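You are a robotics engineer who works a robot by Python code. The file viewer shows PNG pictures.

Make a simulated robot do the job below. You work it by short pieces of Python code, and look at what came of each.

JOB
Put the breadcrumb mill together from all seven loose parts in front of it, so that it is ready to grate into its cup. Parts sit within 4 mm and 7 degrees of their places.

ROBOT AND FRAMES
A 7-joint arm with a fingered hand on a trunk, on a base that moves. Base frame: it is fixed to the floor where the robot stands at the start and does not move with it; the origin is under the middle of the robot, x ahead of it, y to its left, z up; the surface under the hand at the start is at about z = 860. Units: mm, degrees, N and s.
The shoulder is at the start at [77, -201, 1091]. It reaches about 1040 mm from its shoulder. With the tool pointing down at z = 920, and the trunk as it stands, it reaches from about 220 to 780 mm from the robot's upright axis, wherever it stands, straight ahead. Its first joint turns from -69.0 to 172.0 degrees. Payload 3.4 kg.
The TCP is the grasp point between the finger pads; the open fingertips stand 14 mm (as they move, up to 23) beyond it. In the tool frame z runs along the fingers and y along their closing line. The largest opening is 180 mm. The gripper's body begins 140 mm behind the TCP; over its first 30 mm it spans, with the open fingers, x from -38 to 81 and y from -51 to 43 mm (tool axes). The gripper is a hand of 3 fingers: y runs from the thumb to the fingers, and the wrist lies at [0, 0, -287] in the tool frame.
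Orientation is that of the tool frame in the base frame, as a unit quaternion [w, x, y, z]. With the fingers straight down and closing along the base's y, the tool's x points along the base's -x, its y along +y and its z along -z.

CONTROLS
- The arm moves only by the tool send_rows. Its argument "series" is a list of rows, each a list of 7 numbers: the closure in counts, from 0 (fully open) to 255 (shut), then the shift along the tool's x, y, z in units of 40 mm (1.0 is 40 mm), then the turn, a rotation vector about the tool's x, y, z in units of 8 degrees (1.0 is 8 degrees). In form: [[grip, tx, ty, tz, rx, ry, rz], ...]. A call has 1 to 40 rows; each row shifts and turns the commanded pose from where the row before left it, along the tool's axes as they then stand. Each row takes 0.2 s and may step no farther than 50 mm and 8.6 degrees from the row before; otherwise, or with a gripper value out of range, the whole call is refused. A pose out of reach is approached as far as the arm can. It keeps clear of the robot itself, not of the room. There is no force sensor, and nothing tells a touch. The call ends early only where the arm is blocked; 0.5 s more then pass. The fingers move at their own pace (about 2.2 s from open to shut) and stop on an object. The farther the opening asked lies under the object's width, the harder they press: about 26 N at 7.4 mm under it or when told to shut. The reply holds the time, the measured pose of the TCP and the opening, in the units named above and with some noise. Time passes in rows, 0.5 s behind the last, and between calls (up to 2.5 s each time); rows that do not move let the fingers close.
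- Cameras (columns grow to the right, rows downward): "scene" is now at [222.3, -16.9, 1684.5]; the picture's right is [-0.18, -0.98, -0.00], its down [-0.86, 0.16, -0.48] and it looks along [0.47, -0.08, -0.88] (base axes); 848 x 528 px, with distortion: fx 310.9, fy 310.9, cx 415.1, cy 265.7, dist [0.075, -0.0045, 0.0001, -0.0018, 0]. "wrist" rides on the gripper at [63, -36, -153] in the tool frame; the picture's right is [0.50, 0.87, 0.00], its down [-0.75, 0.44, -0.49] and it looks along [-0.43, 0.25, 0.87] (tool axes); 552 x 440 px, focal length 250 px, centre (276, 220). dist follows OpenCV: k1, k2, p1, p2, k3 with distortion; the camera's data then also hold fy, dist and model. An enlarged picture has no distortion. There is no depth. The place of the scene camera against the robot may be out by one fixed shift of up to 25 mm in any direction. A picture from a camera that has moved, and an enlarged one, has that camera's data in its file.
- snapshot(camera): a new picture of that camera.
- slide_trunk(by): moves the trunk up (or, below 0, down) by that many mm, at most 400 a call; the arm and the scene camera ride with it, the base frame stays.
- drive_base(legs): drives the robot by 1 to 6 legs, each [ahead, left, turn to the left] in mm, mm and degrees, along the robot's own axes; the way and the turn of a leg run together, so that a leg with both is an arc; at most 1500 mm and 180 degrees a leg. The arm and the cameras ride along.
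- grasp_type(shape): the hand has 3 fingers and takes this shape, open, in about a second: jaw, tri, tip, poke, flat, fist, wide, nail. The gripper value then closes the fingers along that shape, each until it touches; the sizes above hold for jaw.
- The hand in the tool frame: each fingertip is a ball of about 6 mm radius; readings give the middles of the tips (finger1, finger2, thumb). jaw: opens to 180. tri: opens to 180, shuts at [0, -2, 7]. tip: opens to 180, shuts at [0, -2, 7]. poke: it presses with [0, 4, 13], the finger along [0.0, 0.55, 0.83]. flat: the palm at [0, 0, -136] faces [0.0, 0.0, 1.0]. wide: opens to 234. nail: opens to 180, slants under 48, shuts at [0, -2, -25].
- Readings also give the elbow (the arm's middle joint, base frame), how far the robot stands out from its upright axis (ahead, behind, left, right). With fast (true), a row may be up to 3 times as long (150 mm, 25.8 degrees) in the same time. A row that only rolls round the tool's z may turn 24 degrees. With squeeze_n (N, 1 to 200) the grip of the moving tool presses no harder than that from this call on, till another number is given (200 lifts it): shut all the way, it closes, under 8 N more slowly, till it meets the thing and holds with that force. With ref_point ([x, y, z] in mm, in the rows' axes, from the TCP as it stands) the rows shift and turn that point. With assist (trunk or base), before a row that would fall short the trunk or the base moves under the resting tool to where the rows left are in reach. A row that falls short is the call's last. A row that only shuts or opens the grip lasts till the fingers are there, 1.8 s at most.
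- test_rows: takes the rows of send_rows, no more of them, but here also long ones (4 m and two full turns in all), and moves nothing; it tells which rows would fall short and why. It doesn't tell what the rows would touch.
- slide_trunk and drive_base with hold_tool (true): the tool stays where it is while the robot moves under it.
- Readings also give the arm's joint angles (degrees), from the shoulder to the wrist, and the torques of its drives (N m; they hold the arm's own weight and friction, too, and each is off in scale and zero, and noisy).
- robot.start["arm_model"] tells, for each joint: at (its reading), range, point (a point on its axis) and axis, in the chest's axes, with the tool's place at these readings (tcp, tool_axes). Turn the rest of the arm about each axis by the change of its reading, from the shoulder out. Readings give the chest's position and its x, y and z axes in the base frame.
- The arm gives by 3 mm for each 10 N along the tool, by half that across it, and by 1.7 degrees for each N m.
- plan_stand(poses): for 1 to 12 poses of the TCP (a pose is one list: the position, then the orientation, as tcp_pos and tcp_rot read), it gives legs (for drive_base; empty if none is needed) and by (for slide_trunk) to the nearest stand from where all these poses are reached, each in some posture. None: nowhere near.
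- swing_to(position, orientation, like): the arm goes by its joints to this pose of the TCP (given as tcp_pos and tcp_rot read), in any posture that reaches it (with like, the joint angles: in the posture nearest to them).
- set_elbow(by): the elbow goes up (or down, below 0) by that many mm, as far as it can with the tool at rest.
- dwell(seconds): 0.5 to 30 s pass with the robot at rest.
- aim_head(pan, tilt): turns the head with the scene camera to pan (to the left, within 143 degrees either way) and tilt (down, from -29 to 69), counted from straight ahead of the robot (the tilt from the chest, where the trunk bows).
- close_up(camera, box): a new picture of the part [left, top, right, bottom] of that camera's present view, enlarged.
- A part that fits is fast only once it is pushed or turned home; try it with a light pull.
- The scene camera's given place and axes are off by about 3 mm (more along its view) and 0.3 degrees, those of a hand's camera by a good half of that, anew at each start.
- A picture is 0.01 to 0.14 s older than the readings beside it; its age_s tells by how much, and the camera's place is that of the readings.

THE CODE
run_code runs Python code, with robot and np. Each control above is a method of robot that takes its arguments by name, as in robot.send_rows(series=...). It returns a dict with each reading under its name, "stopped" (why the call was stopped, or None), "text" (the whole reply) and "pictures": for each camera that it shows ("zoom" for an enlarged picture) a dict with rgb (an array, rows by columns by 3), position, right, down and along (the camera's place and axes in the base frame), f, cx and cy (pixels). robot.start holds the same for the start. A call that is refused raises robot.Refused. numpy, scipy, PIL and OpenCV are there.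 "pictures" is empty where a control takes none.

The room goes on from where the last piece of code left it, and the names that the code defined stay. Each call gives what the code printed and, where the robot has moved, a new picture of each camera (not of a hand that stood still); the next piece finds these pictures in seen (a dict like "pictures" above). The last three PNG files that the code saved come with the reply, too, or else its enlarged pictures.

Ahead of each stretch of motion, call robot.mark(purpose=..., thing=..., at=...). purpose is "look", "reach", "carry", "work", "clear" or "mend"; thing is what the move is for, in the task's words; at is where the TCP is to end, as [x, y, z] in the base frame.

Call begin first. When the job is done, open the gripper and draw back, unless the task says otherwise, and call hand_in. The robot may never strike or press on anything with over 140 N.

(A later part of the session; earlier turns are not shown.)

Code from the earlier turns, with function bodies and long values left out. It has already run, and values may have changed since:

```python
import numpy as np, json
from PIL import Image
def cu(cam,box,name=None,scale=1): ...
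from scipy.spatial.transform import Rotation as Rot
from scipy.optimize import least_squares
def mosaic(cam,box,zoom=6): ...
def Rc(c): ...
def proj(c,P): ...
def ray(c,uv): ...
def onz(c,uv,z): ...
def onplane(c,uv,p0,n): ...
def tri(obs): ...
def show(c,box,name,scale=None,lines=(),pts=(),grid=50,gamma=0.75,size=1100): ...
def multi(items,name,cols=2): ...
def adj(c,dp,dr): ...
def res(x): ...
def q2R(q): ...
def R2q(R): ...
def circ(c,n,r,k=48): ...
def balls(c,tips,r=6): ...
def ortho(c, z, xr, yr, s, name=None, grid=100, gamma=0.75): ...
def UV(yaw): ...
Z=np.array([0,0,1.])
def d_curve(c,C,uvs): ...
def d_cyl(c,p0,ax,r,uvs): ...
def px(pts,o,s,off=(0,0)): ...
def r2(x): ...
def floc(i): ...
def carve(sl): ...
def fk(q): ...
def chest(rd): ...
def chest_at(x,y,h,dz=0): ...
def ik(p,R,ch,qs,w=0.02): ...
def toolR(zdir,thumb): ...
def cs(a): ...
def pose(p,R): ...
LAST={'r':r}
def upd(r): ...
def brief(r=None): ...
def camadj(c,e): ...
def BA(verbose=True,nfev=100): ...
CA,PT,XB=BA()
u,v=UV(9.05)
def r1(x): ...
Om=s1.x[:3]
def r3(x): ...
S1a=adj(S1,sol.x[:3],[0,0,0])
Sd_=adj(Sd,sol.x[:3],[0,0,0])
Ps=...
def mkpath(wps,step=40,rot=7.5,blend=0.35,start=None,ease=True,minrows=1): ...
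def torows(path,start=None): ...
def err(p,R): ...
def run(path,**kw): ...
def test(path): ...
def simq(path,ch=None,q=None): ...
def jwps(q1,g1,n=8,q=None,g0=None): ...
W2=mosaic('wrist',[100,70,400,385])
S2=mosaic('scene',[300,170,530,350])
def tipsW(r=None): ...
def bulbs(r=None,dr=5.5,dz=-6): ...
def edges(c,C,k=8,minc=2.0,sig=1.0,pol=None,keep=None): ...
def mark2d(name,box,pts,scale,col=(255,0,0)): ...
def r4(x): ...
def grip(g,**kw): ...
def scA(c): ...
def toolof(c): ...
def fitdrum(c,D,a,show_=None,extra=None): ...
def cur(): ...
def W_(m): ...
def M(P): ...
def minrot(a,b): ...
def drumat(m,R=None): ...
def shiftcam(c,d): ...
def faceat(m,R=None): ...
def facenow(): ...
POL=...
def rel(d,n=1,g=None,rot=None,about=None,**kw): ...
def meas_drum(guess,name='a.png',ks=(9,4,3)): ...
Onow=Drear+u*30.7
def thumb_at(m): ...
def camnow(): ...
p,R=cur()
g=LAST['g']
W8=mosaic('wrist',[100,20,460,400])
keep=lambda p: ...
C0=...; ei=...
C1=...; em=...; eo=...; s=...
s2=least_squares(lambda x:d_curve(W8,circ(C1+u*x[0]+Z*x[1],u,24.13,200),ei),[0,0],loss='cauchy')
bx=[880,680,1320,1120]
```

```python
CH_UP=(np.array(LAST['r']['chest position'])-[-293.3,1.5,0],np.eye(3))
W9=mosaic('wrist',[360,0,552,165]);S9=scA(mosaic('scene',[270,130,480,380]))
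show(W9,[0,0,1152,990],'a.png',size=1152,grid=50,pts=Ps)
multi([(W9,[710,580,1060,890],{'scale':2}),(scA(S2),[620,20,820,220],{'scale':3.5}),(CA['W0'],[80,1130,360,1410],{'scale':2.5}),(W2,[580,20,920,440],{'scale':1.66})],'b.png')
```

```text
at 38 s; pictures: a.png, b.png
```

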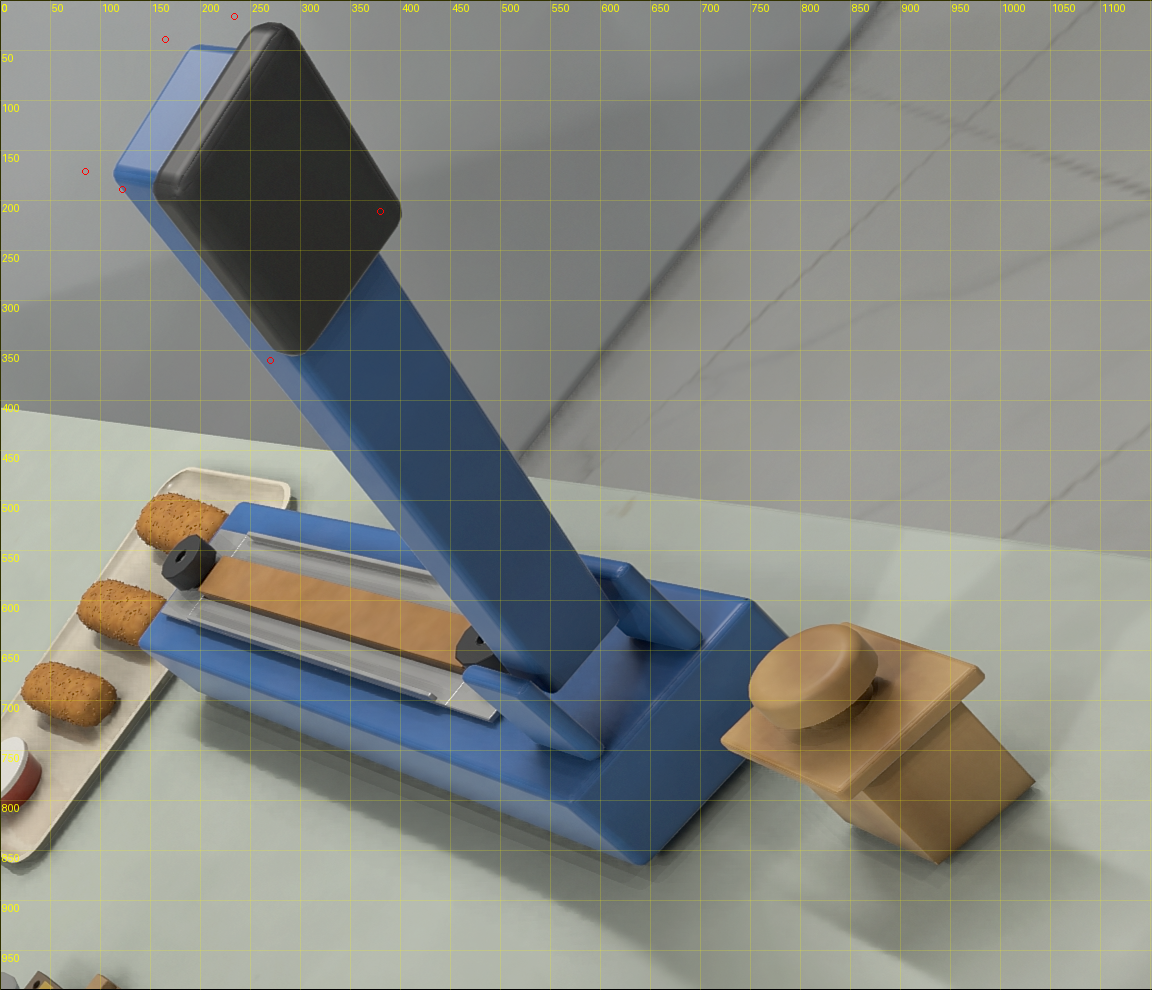

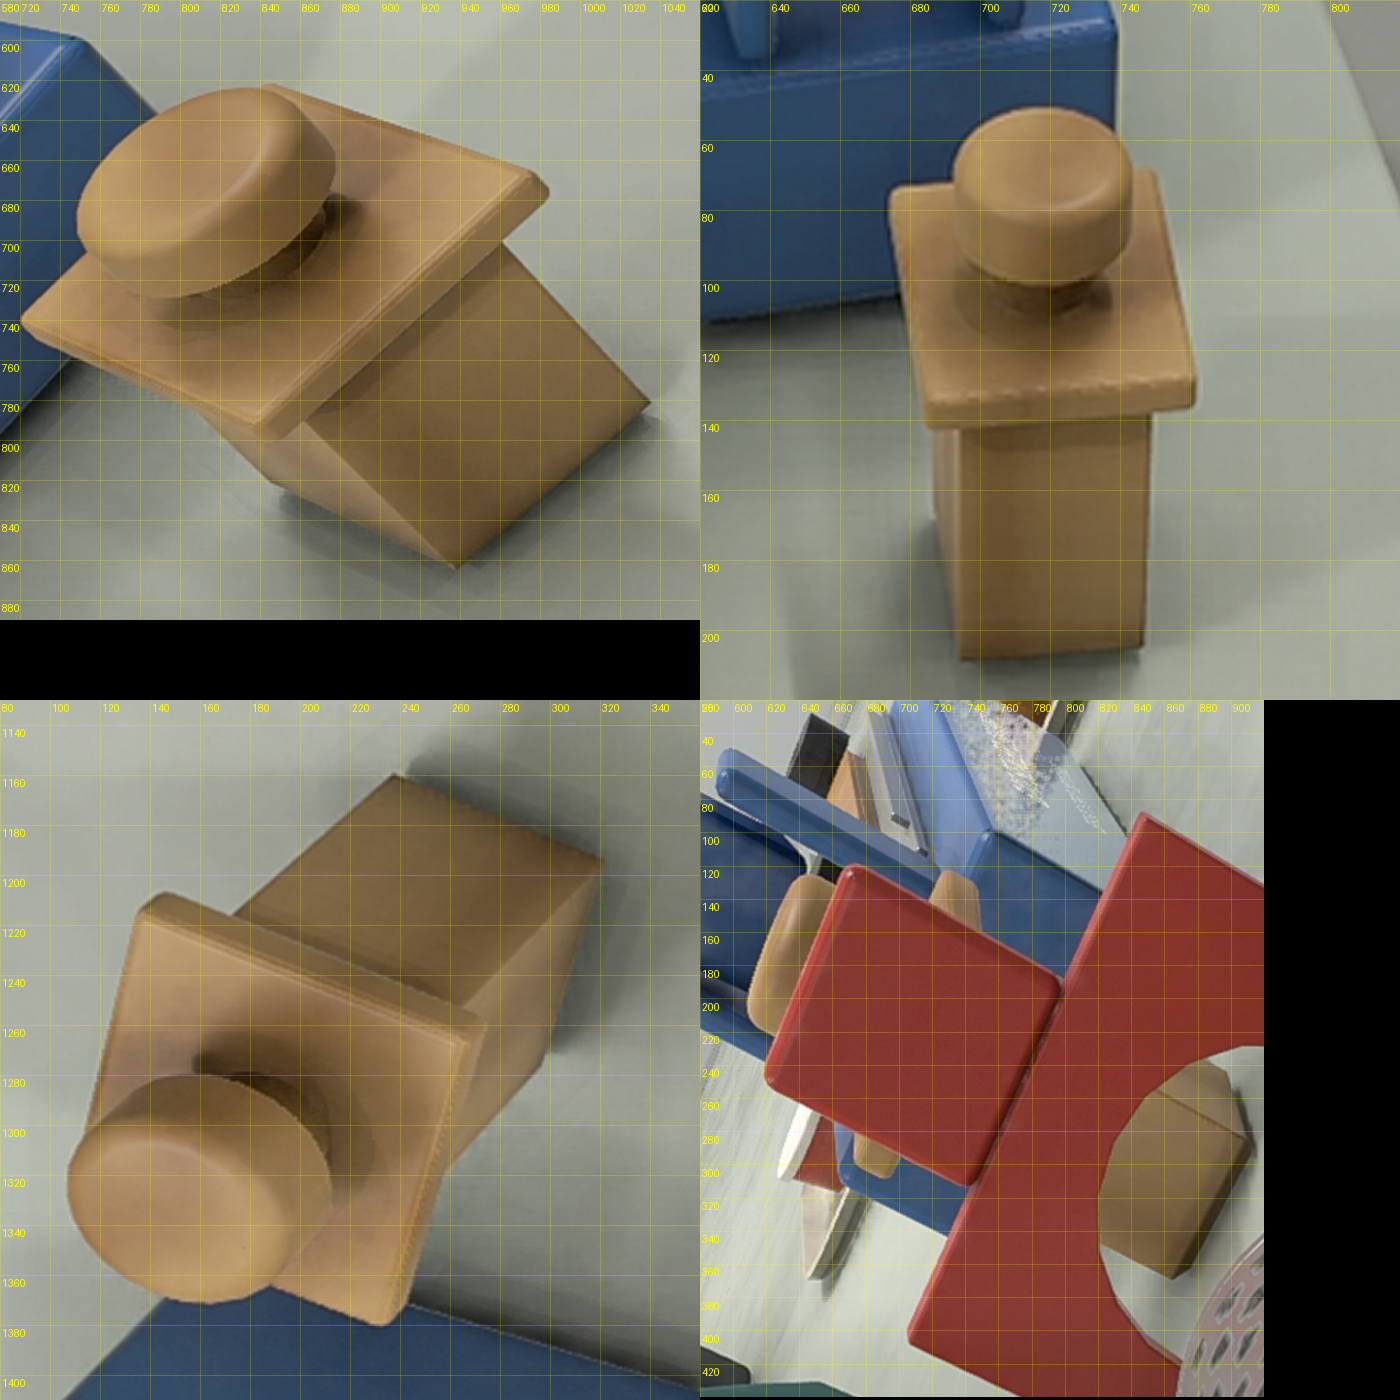

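```python
A0,B1,SS=CA['W0'],CA['W1'],CA['S0'];S2c=shiftcam(scA(S2),(0,-3.5))
def T(nm,*obs):
    P,e=tri(obs);m=M(P);print(nm,np.array([m[0],m[1],P[2]]),e);PT[nm]=P;return P
T('puNL',(W9,(938,864.5)),(S2c,(694.3,208.6)),(A0,(320.8,1194)),(W2,(864,369)))
T('puNR',(W9,(1035.5,781.5)),(S2c,(746.6,204.9)),(A0,(238,1159.6)),(W2,(910,284)))
print('puFL',M(onz(W9,(845.5,821),859)),M(onz(A0,(296.8,1276),859)),'NL',M(onz(W9,(938,864.5),859)),M(onz(A0,(320.8,1194),859)))
T('pcNL',(W9,(839,788)),(S2c,(684.5,134)),(A0,(266,1268)));T('pcNR',(W9,(976,666)),(S2c,(760.5,128)),(A0,(136,1216)));T('pcFL',(W9,(721,739)),(S2c,(674.5,74)),(A0,(237,1381)))
T('pk',(W9,(803,666)),(S2c,(718,68)),(A0,(152,1336)))
T('gtL',(W2,(619.8,247.7)),(SS,(1062,399)));T('gtR',(W2,(671.6,119.4)),(SS,(1121.5,383.5)))
T('gTRn',(W2,(848.7,89.3)),(SS,(1162.8,405.2)));T('gTLn2',(W2,(707.7,407.3)),(SS,(1014.4,449.6)),(B1,(95,434)))
T('hub',(A0,(858.8,1446.4)),(W2,(584,832)))
T('seL',(W9,(114,173)),(S1a,(196,78)),(Sd_,(1012,118)));T('seR',(W9,(196,45)),(S1a,(262,71)),(Sd_,(1067,107)))
T('spL',(W9,(163,195)),(S1a,(198,108)),(Sd_,(1017,148)));T('spLb',(W9,(295,355)),(S1a,(190,241)),(Sd_,(1018,243)))
T('sh',(W9,(555,692)),(S1a,(172,510)),(A0,(208,1535)))
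print('table corner',M(onz(SS,(1345,832),859)),'edge',M(onz(SS,(1055,190),859)))
g0=PT['gTLn2']
for nm,uv in dict(tabBR=(798.7,193.5),tabBL=(743.9,313.4),holeTop=(838,240),edgeR=(1060,176)).items(): P=onplane(W2,uv,g0,u);print(nm,M(P),P[2])
print('gate bottom',onplane(B1,(192,338),g0,u),M(onplane(B1,(192,338),g0,u)))
# ledge and posts
for nm,o in dict(ledgeR=((B1,(624.5,593)),(W8,(1316,1010))),ledgeL=((B1,(786,639)),(W8,(1192,1162)))).items():T(nm,*o)
```

```text
puNL [ 210.5  -214.05  862.73] [1.67, 1.48, 1.04, 0.56]
puNR [ 207.56 -246.47  862.07] [1.69, 1.42, 0.86, 0.31]
puFL [ 251.68 -219.55 -151.15] [ 254.29 -219.95 -151.15] NL [ 211.39 -215.38 -151.15] [ 213.7  -216.08 -151.15]
pcNL [ 203.11 -206.89  932.18] [2.22, 1.47, 1.12]
pcNR [ 198.26 -250.67  932.24] [2.02, 1.07, 1.28]
pcFL [ 255.37 -211.65  931.26] [2.19, 1.14, 1.06]
pk [ 227.35 -231.66  955.64] [2.13, 1.12, 1.18]
gtL [  22.59 -253.59  964.73] [0.18, 0.18]
gtR [  21.18 -280.71  964.79] [0.15, 0.15]
gTRn [  18.27 -302.19  937.1 ] [0.14, 0.14]
gTLn2 [  19.4  -232.1   936.78] [0.17, 0.47, 0.55]
hub [240.67  17.5  874.74] [1.09, 1.09]
seL [ 240.24 -205.83 1246.21] [3.85, 3.51, 0.4]
seR [ 237.87 -235.56 1247.  ] [3.95, 3.37, 0.71]
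spL [ 226.66 -204.25 1238.33] [5.35, 4.69, 0.84]
spLb [ 223.09 -198.37 1179.68] [3.8, 2.79, 1.03]
sh [ 290.06 -198.72  973.43] [3.57, 2.01, 1.6]
table corner [-169.74 -319.65 -151.15] edge [ 192.58 -321.25 -151.15]
tabBR [  19.4  -280.32  -72.62] 937.5344798543315
tabBL [  19.4  -253.67  -72.42] 937.7339622285917
holeTop [  19.4  -276.05  -83.58] 926.5793349731117
edgeR [  19.4  -309.16 -119.17] 890.9825868803521
gate bottom [ 578.71 -119.73  867.59] [  19.4  -232.44 -142.56]
ledgeR [-40.48 -21.26 996.96] [10.34, 10.34]
ledgeL [ -9.31  30.51 974.4 ] [0.44, 0.44]
at 38 s; pictures: none, as the robot has not moved
```

```python
def chest_up(x,y,h,dz=0):
    Rz=Rot.from_euler('z',h,degrees=True).as_matrix();return np.array([x,y,dz])+Rz@np.array([5,-3,1426.4]),Rz
def WZ(a,b,z): return Om+u*a+v*b+Z*(z-Om[2])
def dirM(az): return u*np.cos(np.radians(az))+v*np.sin(np.radians(az))
def downR(thumb_az,tilt=0,lean_az=180):
    """tool down, thumb toward azimuth (mill frame), wrist leaning toward lean_az"""
    return Rot.from_rotvec(np.cross(Z,dirM(lean_az))*np.radians(tilt)).as_matrix()@toolR(-Z,dirM(thumb_az))
chA=chest_up(60,-40,9);qn=np.array(LAST['r']['joint angles'])
for th in(0,180):
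    q=qn.copy();q[6]+=0 if th==0 else 150;print('thumb',th)
    for nm,p_,R_ in(('gate pre',WZ(21,-267,1050),downR(th)),('gate',WZ(21,-267,965),downR(th)),('gate place',WZ(-3,0,1090),downR(th)),('cup',WZ(-55,-150,895),downR(144,15,144)),('cup place',WZ(-47,0,900),downR(180,15)),('hop',WZ(-50,137,920),downR(180)),('hop place90',WZ(40,0,1140),downR(90)),('hop place270',WZ(40,0,1140),downR(270))):
        q2,e,J=ik(p_,R_,chA,q);print('  ',nm,q2.round(),round(e,1),M(J[3]).round())
        if 'place' not in nm or 'hop' not in nm:q=q2
```

```text
thumb 0
   gate pre [  76.   52.  -88.  119.   78.  -86. -112.] 0.0 [-204. -557.  357.]
   gate [  69.   50.  -93.  114.   70.  -79. -113.] 0.0 [-205. -547.  321.]
   gate place [ 80.  17. -87. 110.  81. -93. -88.] 0.0 [ -88. -358.  355.]
   cup [  95.    5. -147.  129.   45.  -68. -172.] 92.0 [ -74. -293.  424.]
   cup place [ 116.  -23. -147.  130.   42.  -48. -172.] 148.0 [-137. -108.  547.]
   hop [ 118.  -23. -147.  117.   35.  -22. -172.] 146.3 [-141. -108.  557.]
   hop place90 [  97.   16.  -99.  110.   90.  -82. -172.] 39.5 [ -84. -350.  459.]
   hop place270 [ 107.   12. -111.  100.  -90.   70. -172.] 106.0 [ -91. -326.  518.]
thumb 180
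   gate pre [ 75.  52. -87. 119.  78. -87.  67.] 0.0 [-205. -557.  351.]
   gate [ 68.  50. -91. 114.  70. -80.  66.] 0.0 [-207. -547.  315.]
   gate place [ 79.  17. -86. 110.  80. -94.  92.] 0.0 [ -89. -358.  348.]
   cup [  55.   34. -100.  121.   38.  -91.  130.] 0.0 [-184. -461.  221.]
   cup place [  61.   18. -106.  113.   40.  -84.  105.] 0.0 [-134. -361.  229.]
   hop [ 62.  -3. -95.  88.  62. -86.  93.] 0.0 [-123. -222.  234.]
   hop place90 [  67.   10.  -64.  102.   70. -115.  172.] 0.0 [-101. -311.  278.]
   hop place270 [ 81.  15. -80. 102.  84. -99.  -4.] 0.0 [ -83. -344.  367.]
at 38 s; pictures: none, as the robot has not moved
```

```python
Pg=WZ(15,-267,1055);Rg=downR(180)
Rz=Rot.from_euler('z',-9,degrees=True).as_matrix();b0=np.array([-293.3,1.5,0])
pn=b0+Rz@(Pg-[60,-40,0]);Rn=Rz@Rg
qt,e,J=ik(pn,Rn,chest(LAST['r']),np.array([75,52,-87,119,78,-87,67.]));print(pn,qt,e)
robot.mark(purpose='reach',thing='red retaining plate',at=[float(a) for a in Pg])
upd(robot.swing_to(position=[float(a) for a in pn],orientation=R2q(Rn),like=[float(a) for a in qt]));brief()
```

```text
[ 202.18 -192.95 1055.  ] [ 75.63  51.85 -86.62 120.44  78.37 -87.69  68.17] 0.00023727204435855057
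t 41.7 tcp [201.2, -192.9, 1055.4] [0.001, 0.708, 0.706, 0.0] w 34.4 
 tips [[19.6, 12.0, 6.5], [-21.0, 11.8, 7.0], [-0.3, -23.2, 7.3]] 
 q [75.0, 51.6, -86.2, 121.2, 77.7, -88.3, 69.2] tau [27.12, 0.32, 9.77, 1.8, -0.42, -0.15, -0.18] 
 elbow [-21.1, -485.3, 1363.4] base [-293.4, 1.5, -0.1] chest [-288.2, -6.5, 1429.7] [-535.0, 7.0]
at 42 s; pictures: scene, wrist
```

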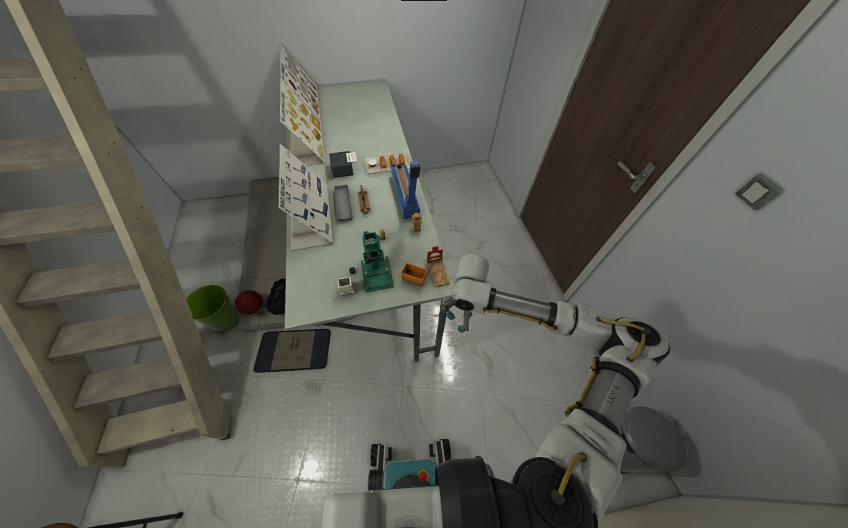

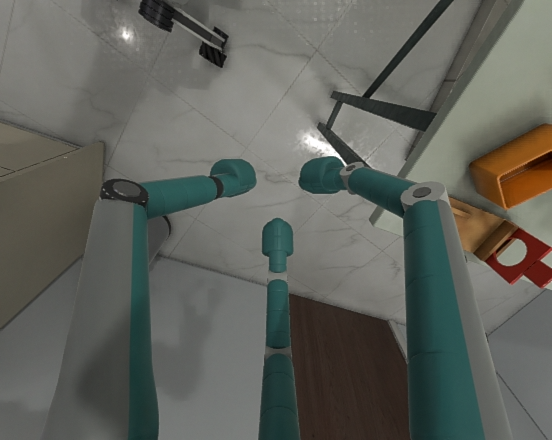

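```python
upd(robot.drive_base(legs=[[345,-50,9]]));brief();print(M(cur()[0]))
```

```text
t 44.1 tcp [581.4, -135.1, 1056.3] [0.001, 0.648, 0.761, -0.001] w 34.4 
 tips [[19.6, 12.0, 6.5], [-21.0, 11.8, 7.0], [-0.3, -23.2, 7.3]] 
 q [75.1, 51.6, -86.2, 121.3, 77.7, -88.4, 69.3] tau [26.32, 0.22, 9.61, 1.48, -0.68, -0.03, -0.12] 
 elbow [410.6, -456.7, 1364.2] base [60.4, -20.9, 8.9] chest [67.1, -30.3, 1430.1] [-536.0, 7.0]
[  19.4  -249.55   44.96]
at 44 s; pictures: scene, wrist
```

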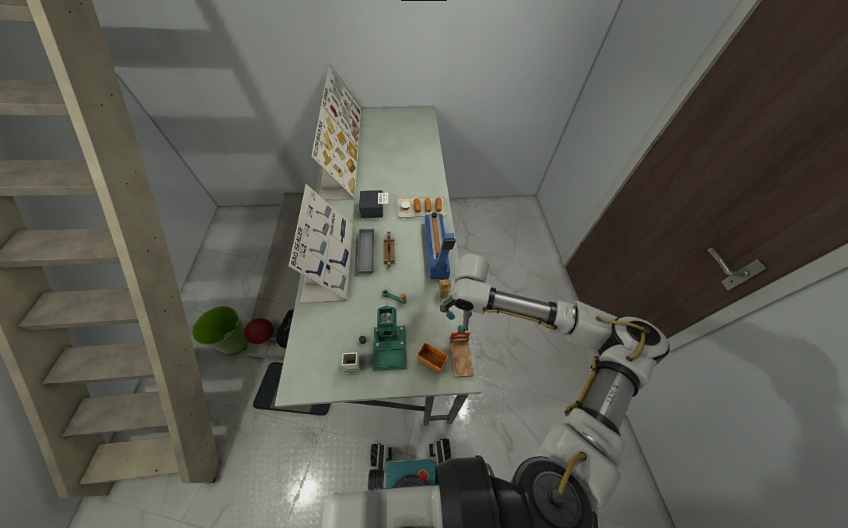

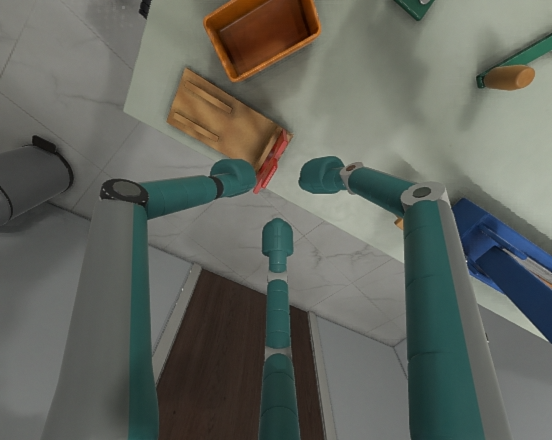

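```python
def box(c,ax,h):
    c=np.array(c,float);ax=np.array(ax,float)*np.array(h)[:,None];L=[]
    for s in(1,-1): L.append(np.array([c+a*ax[0]+b*ax[1]+s*ax[2] for a,b in((1,1),(1,-1),(-1,-1),(-1,1),(1,1))]))
    for a,b in((1,1),(1,-1),(-1,-1),(-1,1)): L.append(np.array([c+a*ax[0]+b*ax[1]+s*ax[2] for s in(1,-1)]))
    return L
def gateL(P,Rm):
    # P: middle of the plate's top edge; Rm columns: normal, lateral, up
    return box(P-Rm[:,2]*35,Rm.T,[2.3,35,35])+box(P+Rm[:,2]*13.7,Rm.T,[2.5,13.5,13.7])+[circ(P-Rm[:,2]*35-Rm[:,0]*2.3,Rm[:,0],21)]
def RM(az): return np.c_[dirM(az),dirM(az+90),Z]
G0=WZ(21.1,-267.1,937.2);GR=RM(-0.9)
W10=mosaic('wrist',[150,0,350,215]);S10=mosaic('scene',[330,275,490,385]);S10['head']=8.9;S10a=scA(S10)
show(W10,[520,660,940,1200],'a.png',lines=gateL(G0,GR),size=1200,grid=20)
show(S10a,[0,0,960,660],'b.png',lines=gateL(G0,GR)+balls(S10a,tipsW()),pts=list(PT.values()),size=1440,grid=50)
```

```text
at 44 s; pictures: a.png, b.png
```

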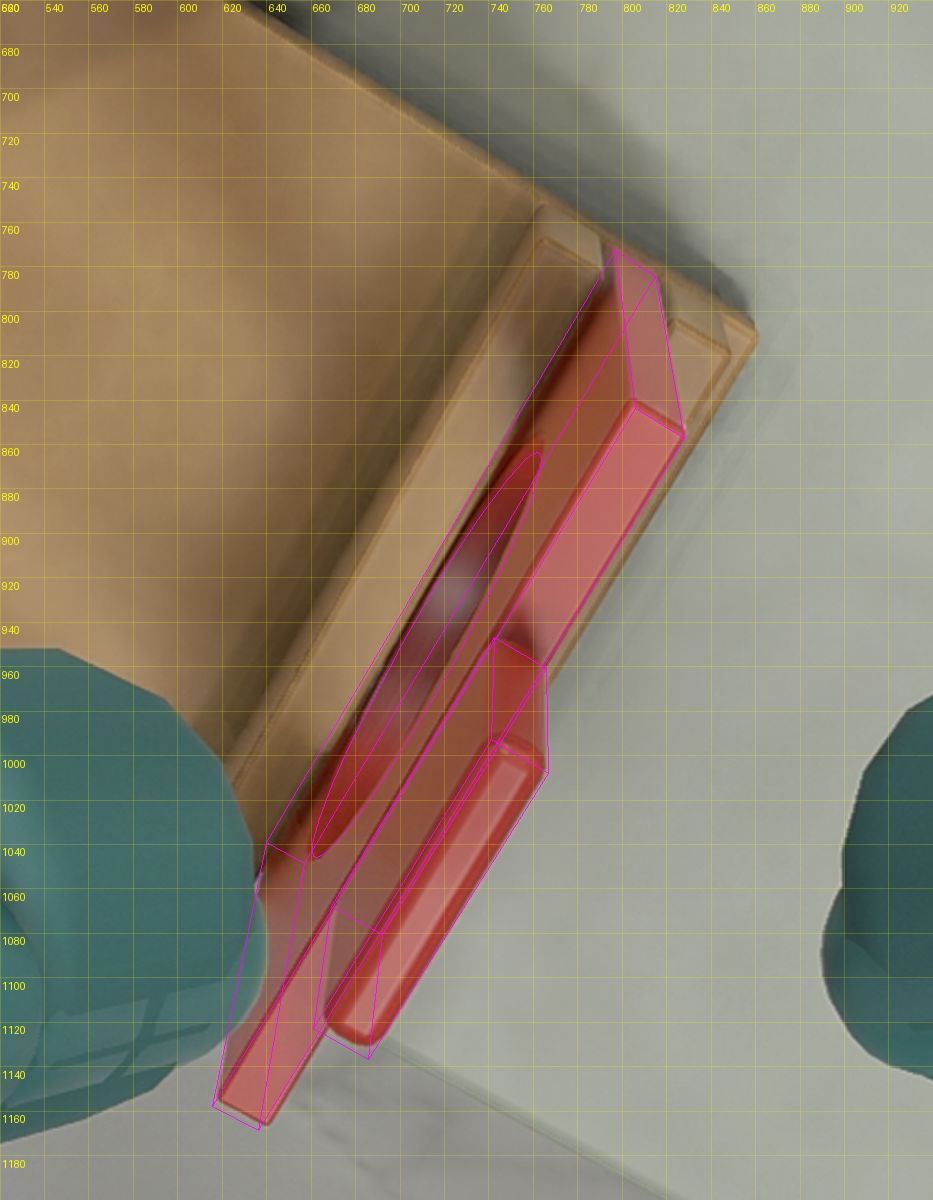

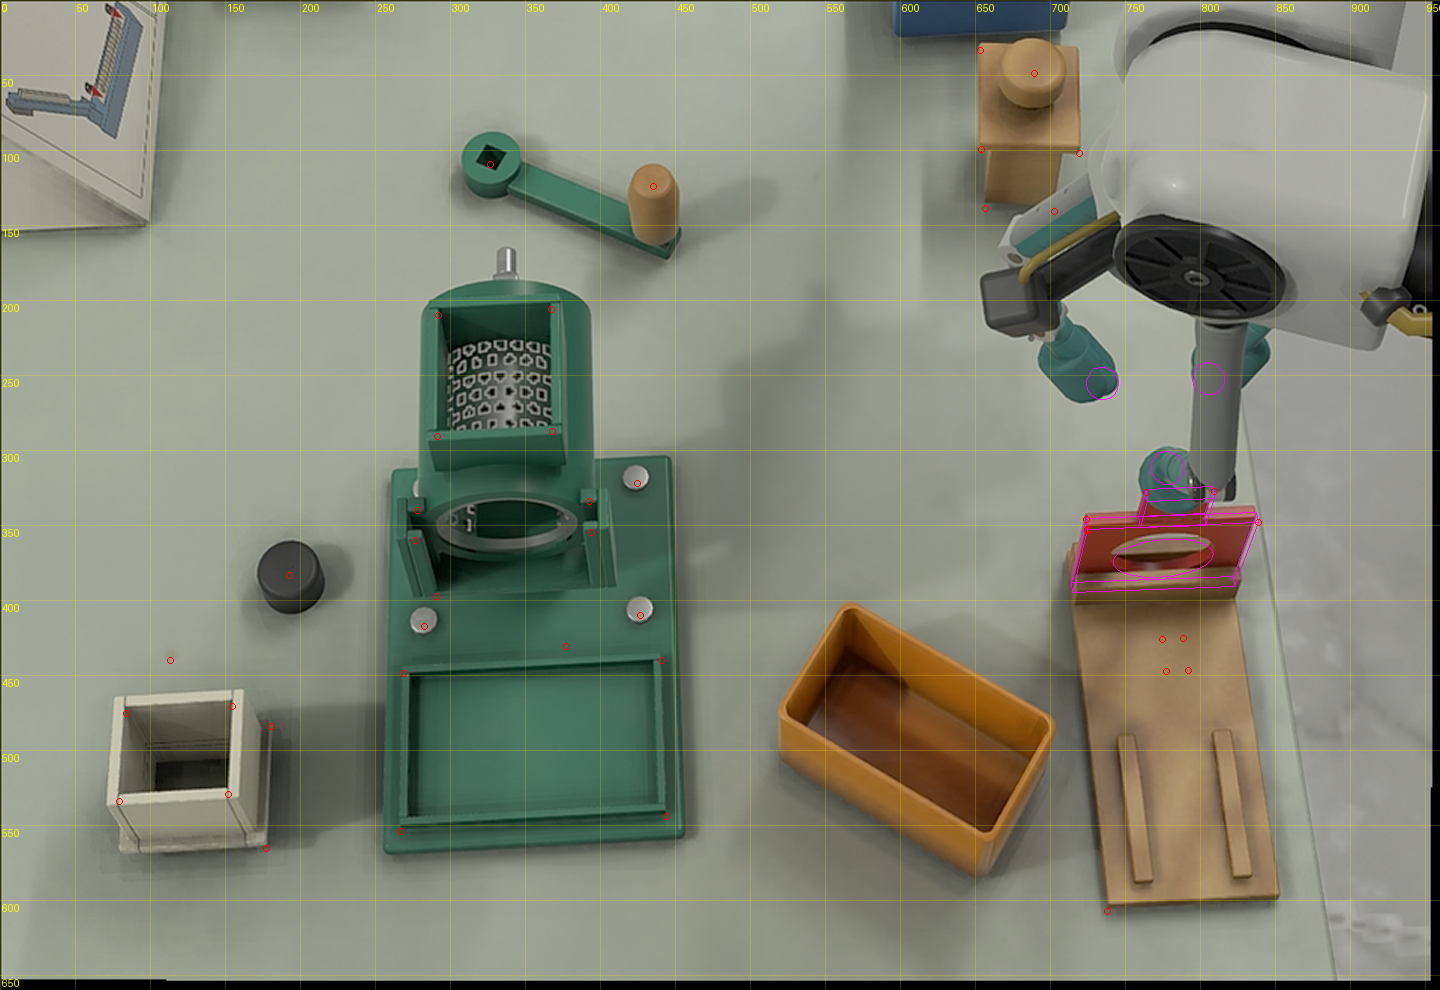

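```python
Rg=downR(179.1);Pg=WZ(24.3,-266.8,962.5);g=LAST['g']
robot.mark(purpose='reach',thing='red retaining plate',at=[float(a) for a in Pg])
run(mkpath([(Pg+Z*45,Rg,g),(Pg,Rg,g)],step=22,blend=.4))
W11=mosaic('wrist',[200,90,360,260])
show(W11,[0,0,960,1020],'a.png',lines=gateL(G0,GR)+balls(W11,tipsW()),size=1000,grid=50)
```

```text
6 rows; err pos(u,v,z) [ 1.45 -0.97  0.18] rot(u,v,z) [0.   0.18 0.1 ]
t 45.7 tcp [589.8, -152.4, 962.1] [-0.001, 0.655, 0.755, 0.0] w 34.4 
 tips [[19.6, 12.0, 6.5], [-21.0, 11.8, 7.0], [-0.3, -23.2, 7.3]] 
 q [66.6, 51.0, -89.6, 114.6, 68.9, -80.4, 66.0] tau [26.28, 2.47, 8.91, 3.92, -0.71, 0.0, -0.12] 
 elbow [397.0, -457.5, 1323.9] base [60.0, -21.0, 8.9] chest [66.6, -29.3, 1429.8] [-536.0, 7.0]
at 46 s; pictures: scene, wrist, a.png
```

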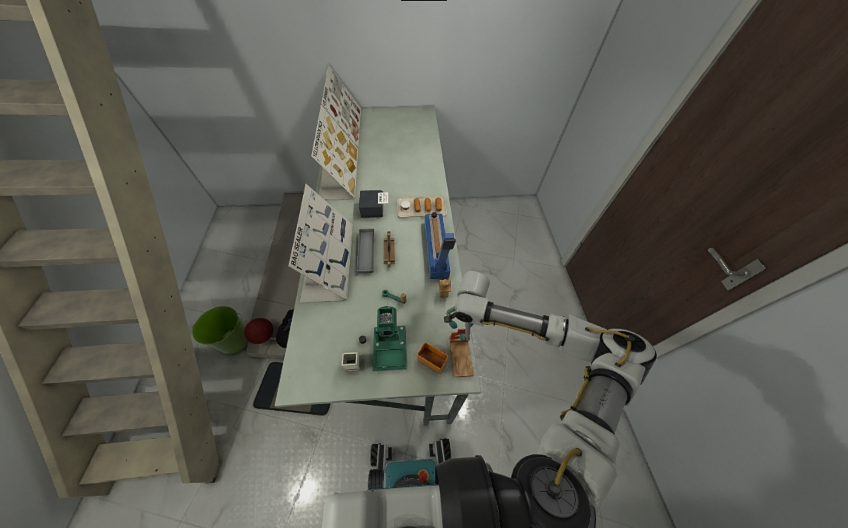

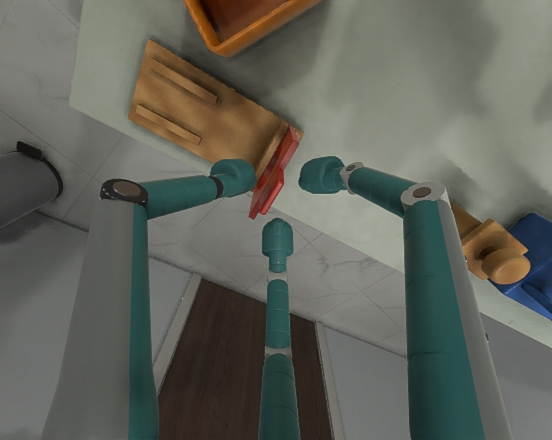

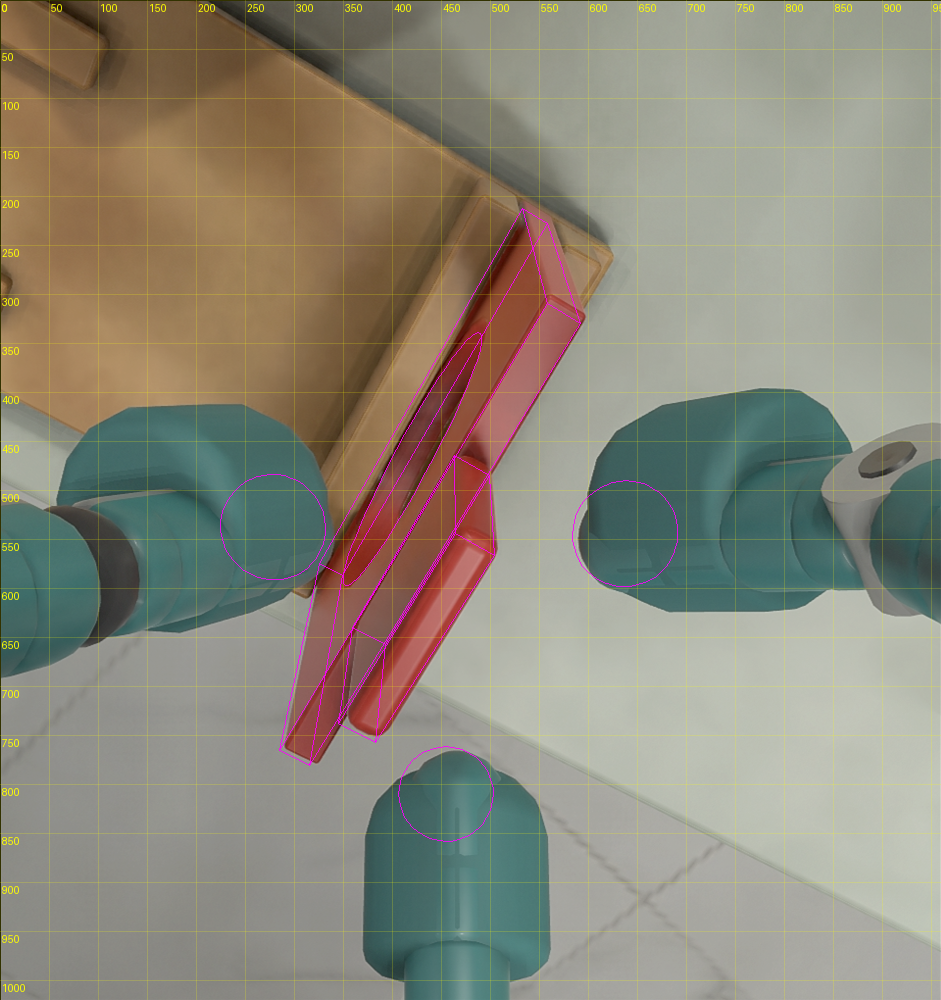

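```python
p,R=cur();p1=p-u*1.0+v*1.3
run([(p1,R,215),(p1,R,255)])
W12=mosaic('wrist',[200,90,360,260])
show(W12,[0,0,960,1020],'a.png',lines=gateL(G0,GR)+balls(W12,tipsW()),size=1000,grid=50)
```

```text
2 rows; err pos(u,v,z) [ 0.07 -0.28  0.35] rot(u,v,z) [-0.06 -0.13 -0.16]
t 47.5 tcp [587.5, -150.7, 961.9] [-0.001, 0.655, 0.755, 0.0] w 3.8 
 tips [[4.3, 5.2, 6.4], [-4.5, 4.7, 7.1], [0.2, -8.4, 5.3]] 
 q [66.6, 51.0, -89.6, 114.9, 68.8, -80.5, 66.4] tau [25.73, 1.59, 9.5, 3.12, -0.54, -0.14, -0.01] 
 elbow [397.0, -457.5, 1323.9] base [60.0, -21.0, 8.9] chest [66.5, -29.3, 1429.8] [-536.0, 7.0]
at 47 s; pictures: scene, wrist, a.png
```

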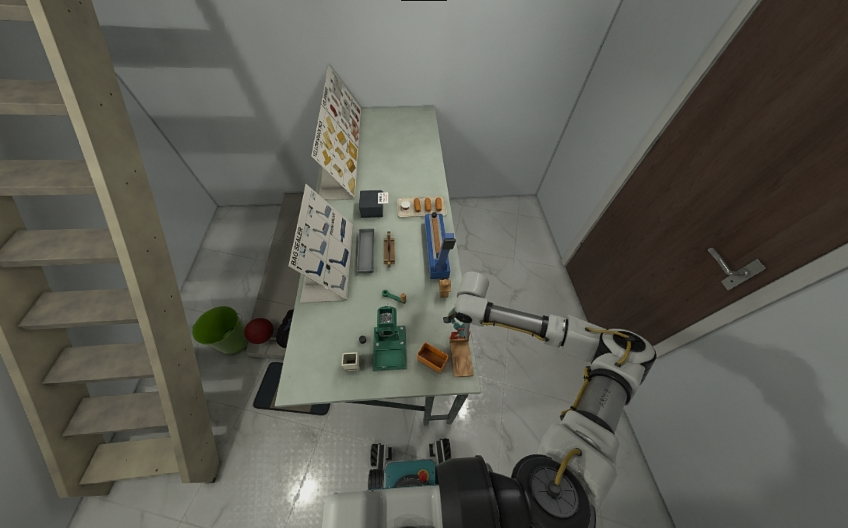

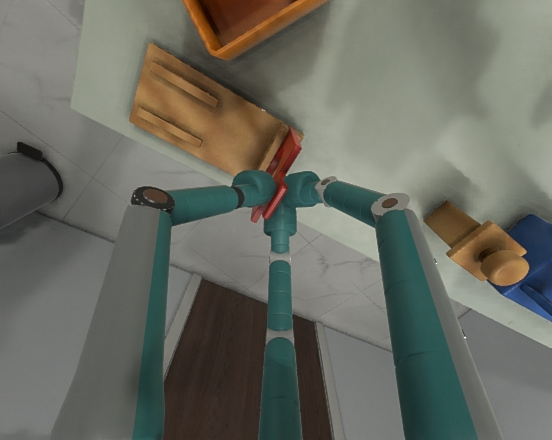

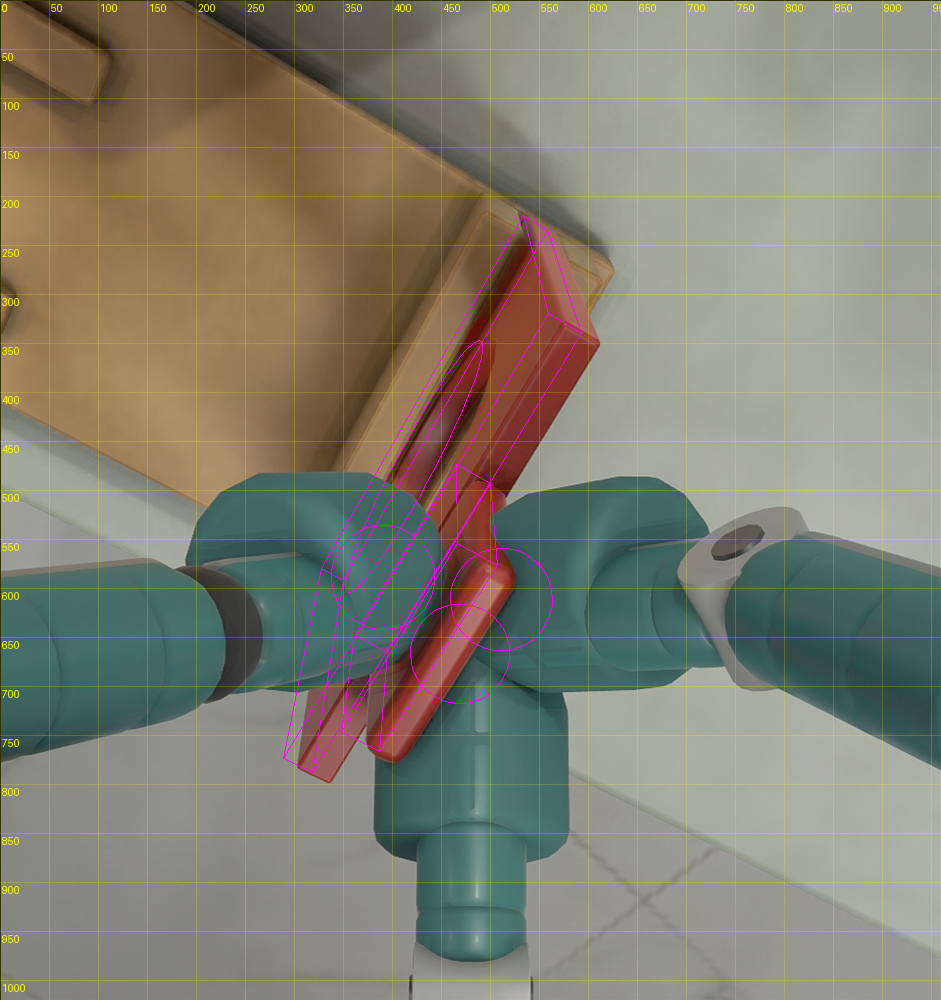

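```python
p,R=cur();Rg=downR(180)
Pa=WZ(-4,0,1052+95.3)
pth=mkpath([(p+Z*70,R,255),(WZ(-8,-110,1165),Rg,255),(WZ(-5,0,1162),Rg,255),(Pa,Rg,255)],step=32,blend=[.45,.45,.4])
t=robot.test_rows(series=torows(pth))['text'];print(t)
robot.mark(purpose='carry',thing='red retaining plate',at=[float(a) for a in Pa])
run(pth)
W13=mosaic('wrist',[190,40,370,240]);S13=mosaic('scene',[340,260,440,375]);S13['head']=8.9;S13a=scA(S13)
p,R=toolof(W13);Gt=np.array([0,-1.7,25.3]);GRt=np.c_[[0,1,0],[1,0,0],[0,0,-1.]]
def millL():
    L=[circ(Om,u,27.9),circ(Om,u,34)]+box(WZ(40,0,1068.3-10),[u,v,Z],[24.8,21.2,10])[:1]+box(WZ(40,0,1068.3-10),[u,v,Z],[27.8,24.2,10])[:1]
    for s in(1,-1):
        L+=box(WZ(-9,33*s,1030),[u,v,Z],[1.8,3,0])[:1]+box(WZ(3.3,33*s,1030),[u,v,Z],[3,3,0])[:1]
    return [(l,(0,255,255,220)) for l in L]
show(W13,[130,100,930,1150],'a.png',lines=gateL(p+R@Gt,R@GRt)+millL(),size=1300,grid=50,gamma=.6)
show(S13a,[100,0,500,500],'b.png',lines=gateL(p+R@Gt,R@GRt)+millL(),size=1000,grid=50,gamma=.6)
```

```text
every row is in reach
fingertips at the last pose, as now bent (base frame): [[522.0, 113.0, 1140.0], [524.0, 105.0, 1140.0], [510.0, 107.0, 1141.0]]
14 rows; err pos(u,v,z) [-1.23  1.36  1.74] rot(u,v,z) [0.3  0.05 0.05]
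t 50.8 tcp [517.0, 107.1, 1147.3] [-0.003, 0.649, 0.761, 0.003] w 4.7 
 tips [[3.8, 2.8, 5.7], [-2.3, 2.8, 5.6], [0.1, -8.5, 6.0]] 
 q [83.6, 19.3, -82.6, 113.9, 86.5, -97.0, 93.8] tau [30.52, -0.9, 10.49, 1.79, -0.52, -0.04, -0.1] 
 elbow [497.6, -256.3, 1394.3] base [60.0, -21.0, 8.9] chest [68.3, -26.0, 1428.8] [-536.0, 7.0]
at 51 s; pictures: scene, wrist, a.png, b.png
```

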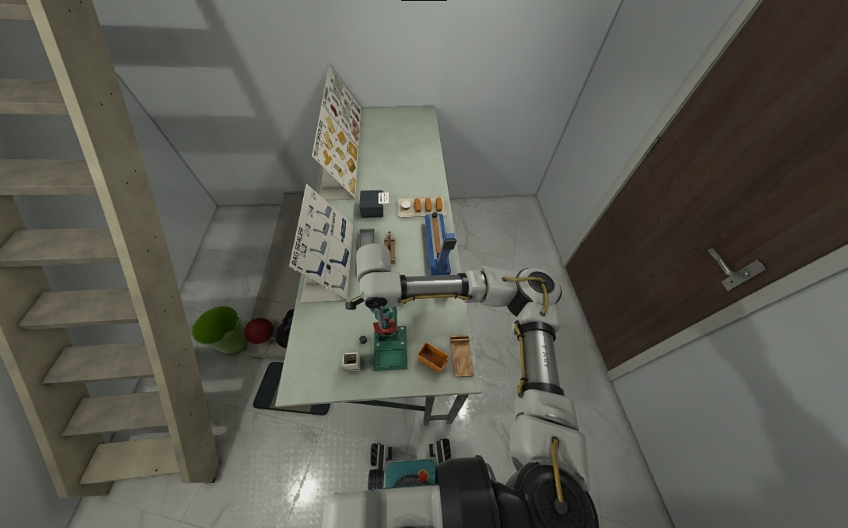

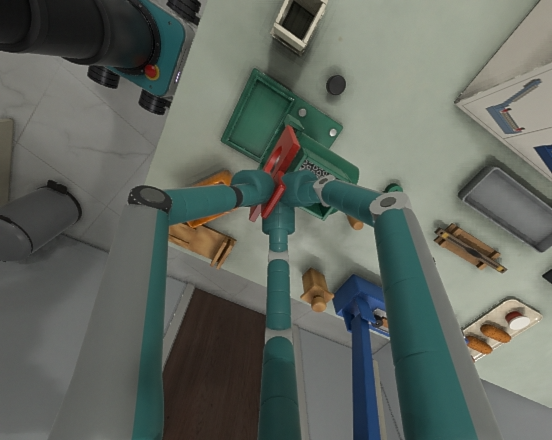

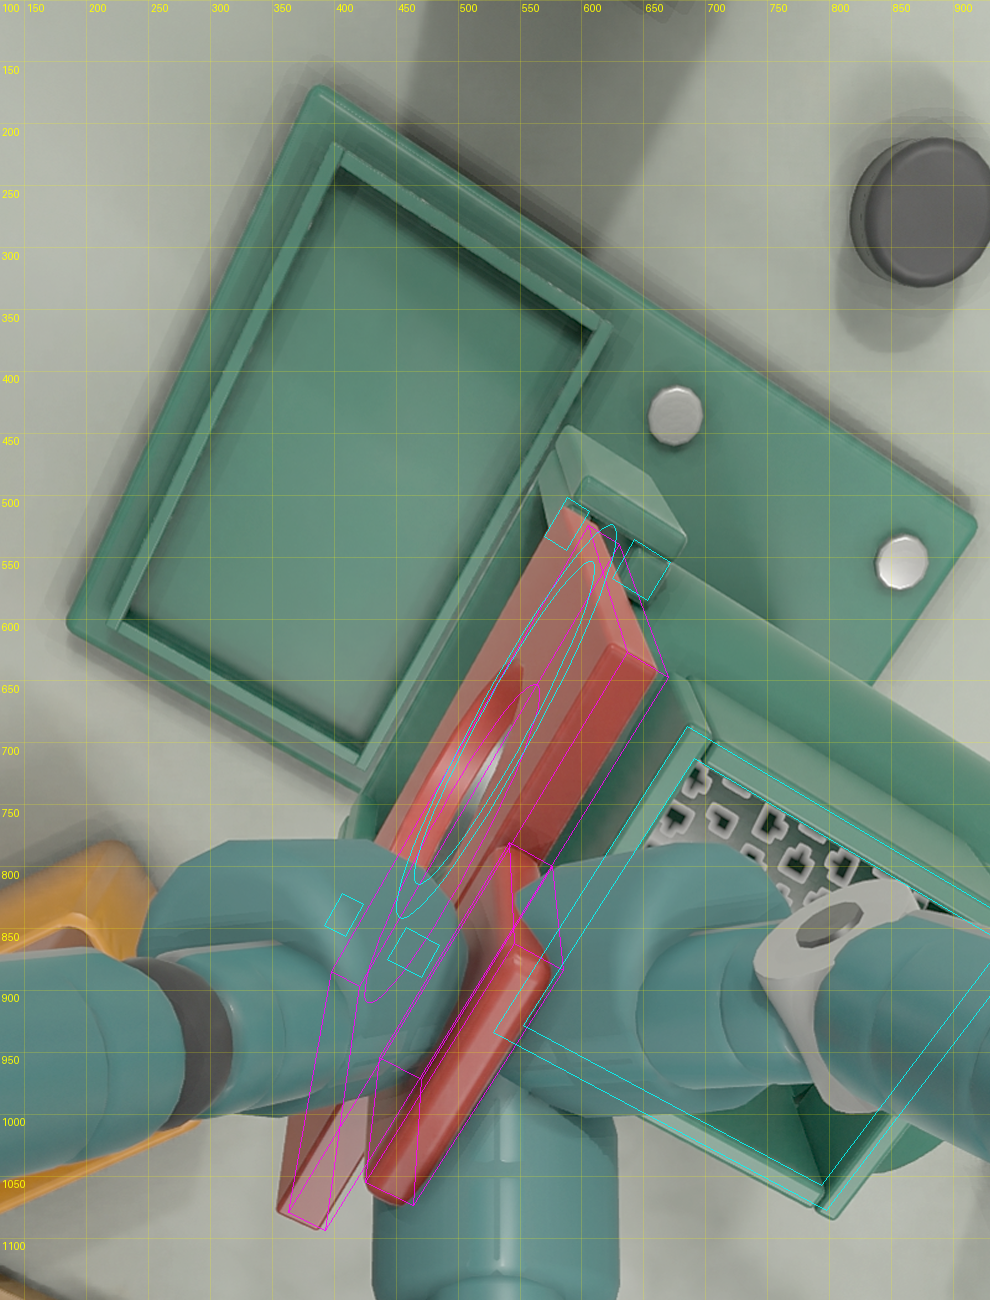

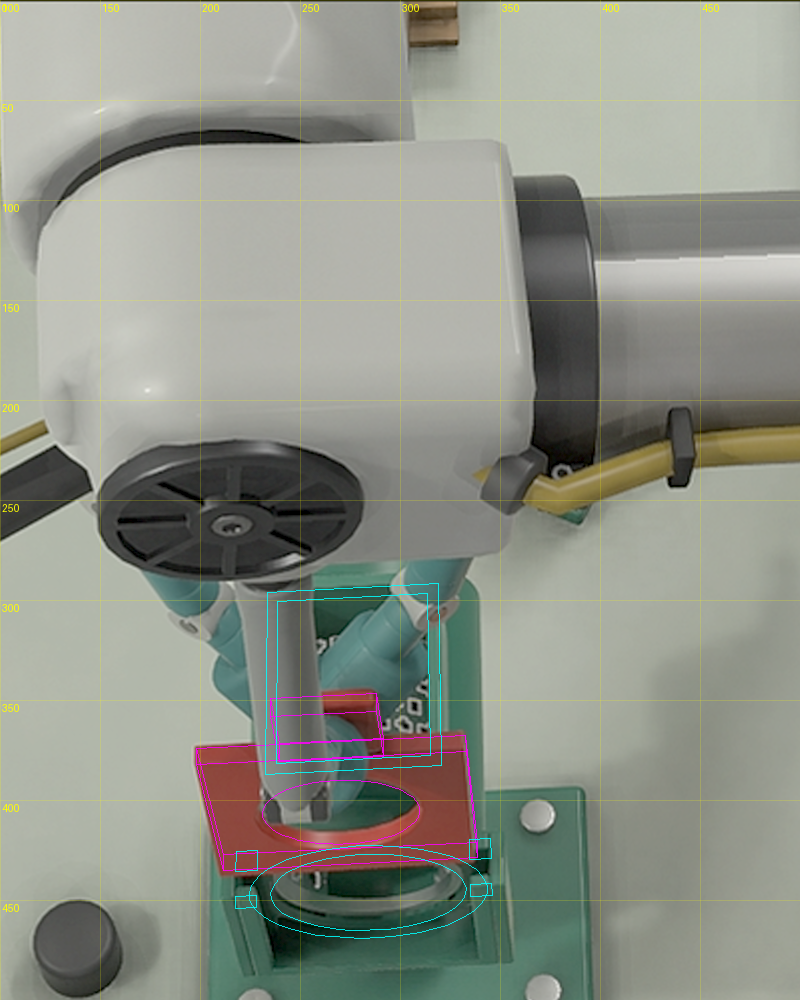

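```python
multi([(W13,[540,430,715,605],{'scale':4,'gamma':.55,'grid':10}),(W13,[580,600,755,775],{'scale':4,'gamma':.55,'grid':10}),(W13,[330,930,505,1105],{'scale':4,'gamma':.55,'grid':10}),(S13a,[185,335,360,510],{'scale':4,'gamma':.55,'grid':10})],'a.png')
```

```text
at 51 s; pictures: a.png
```

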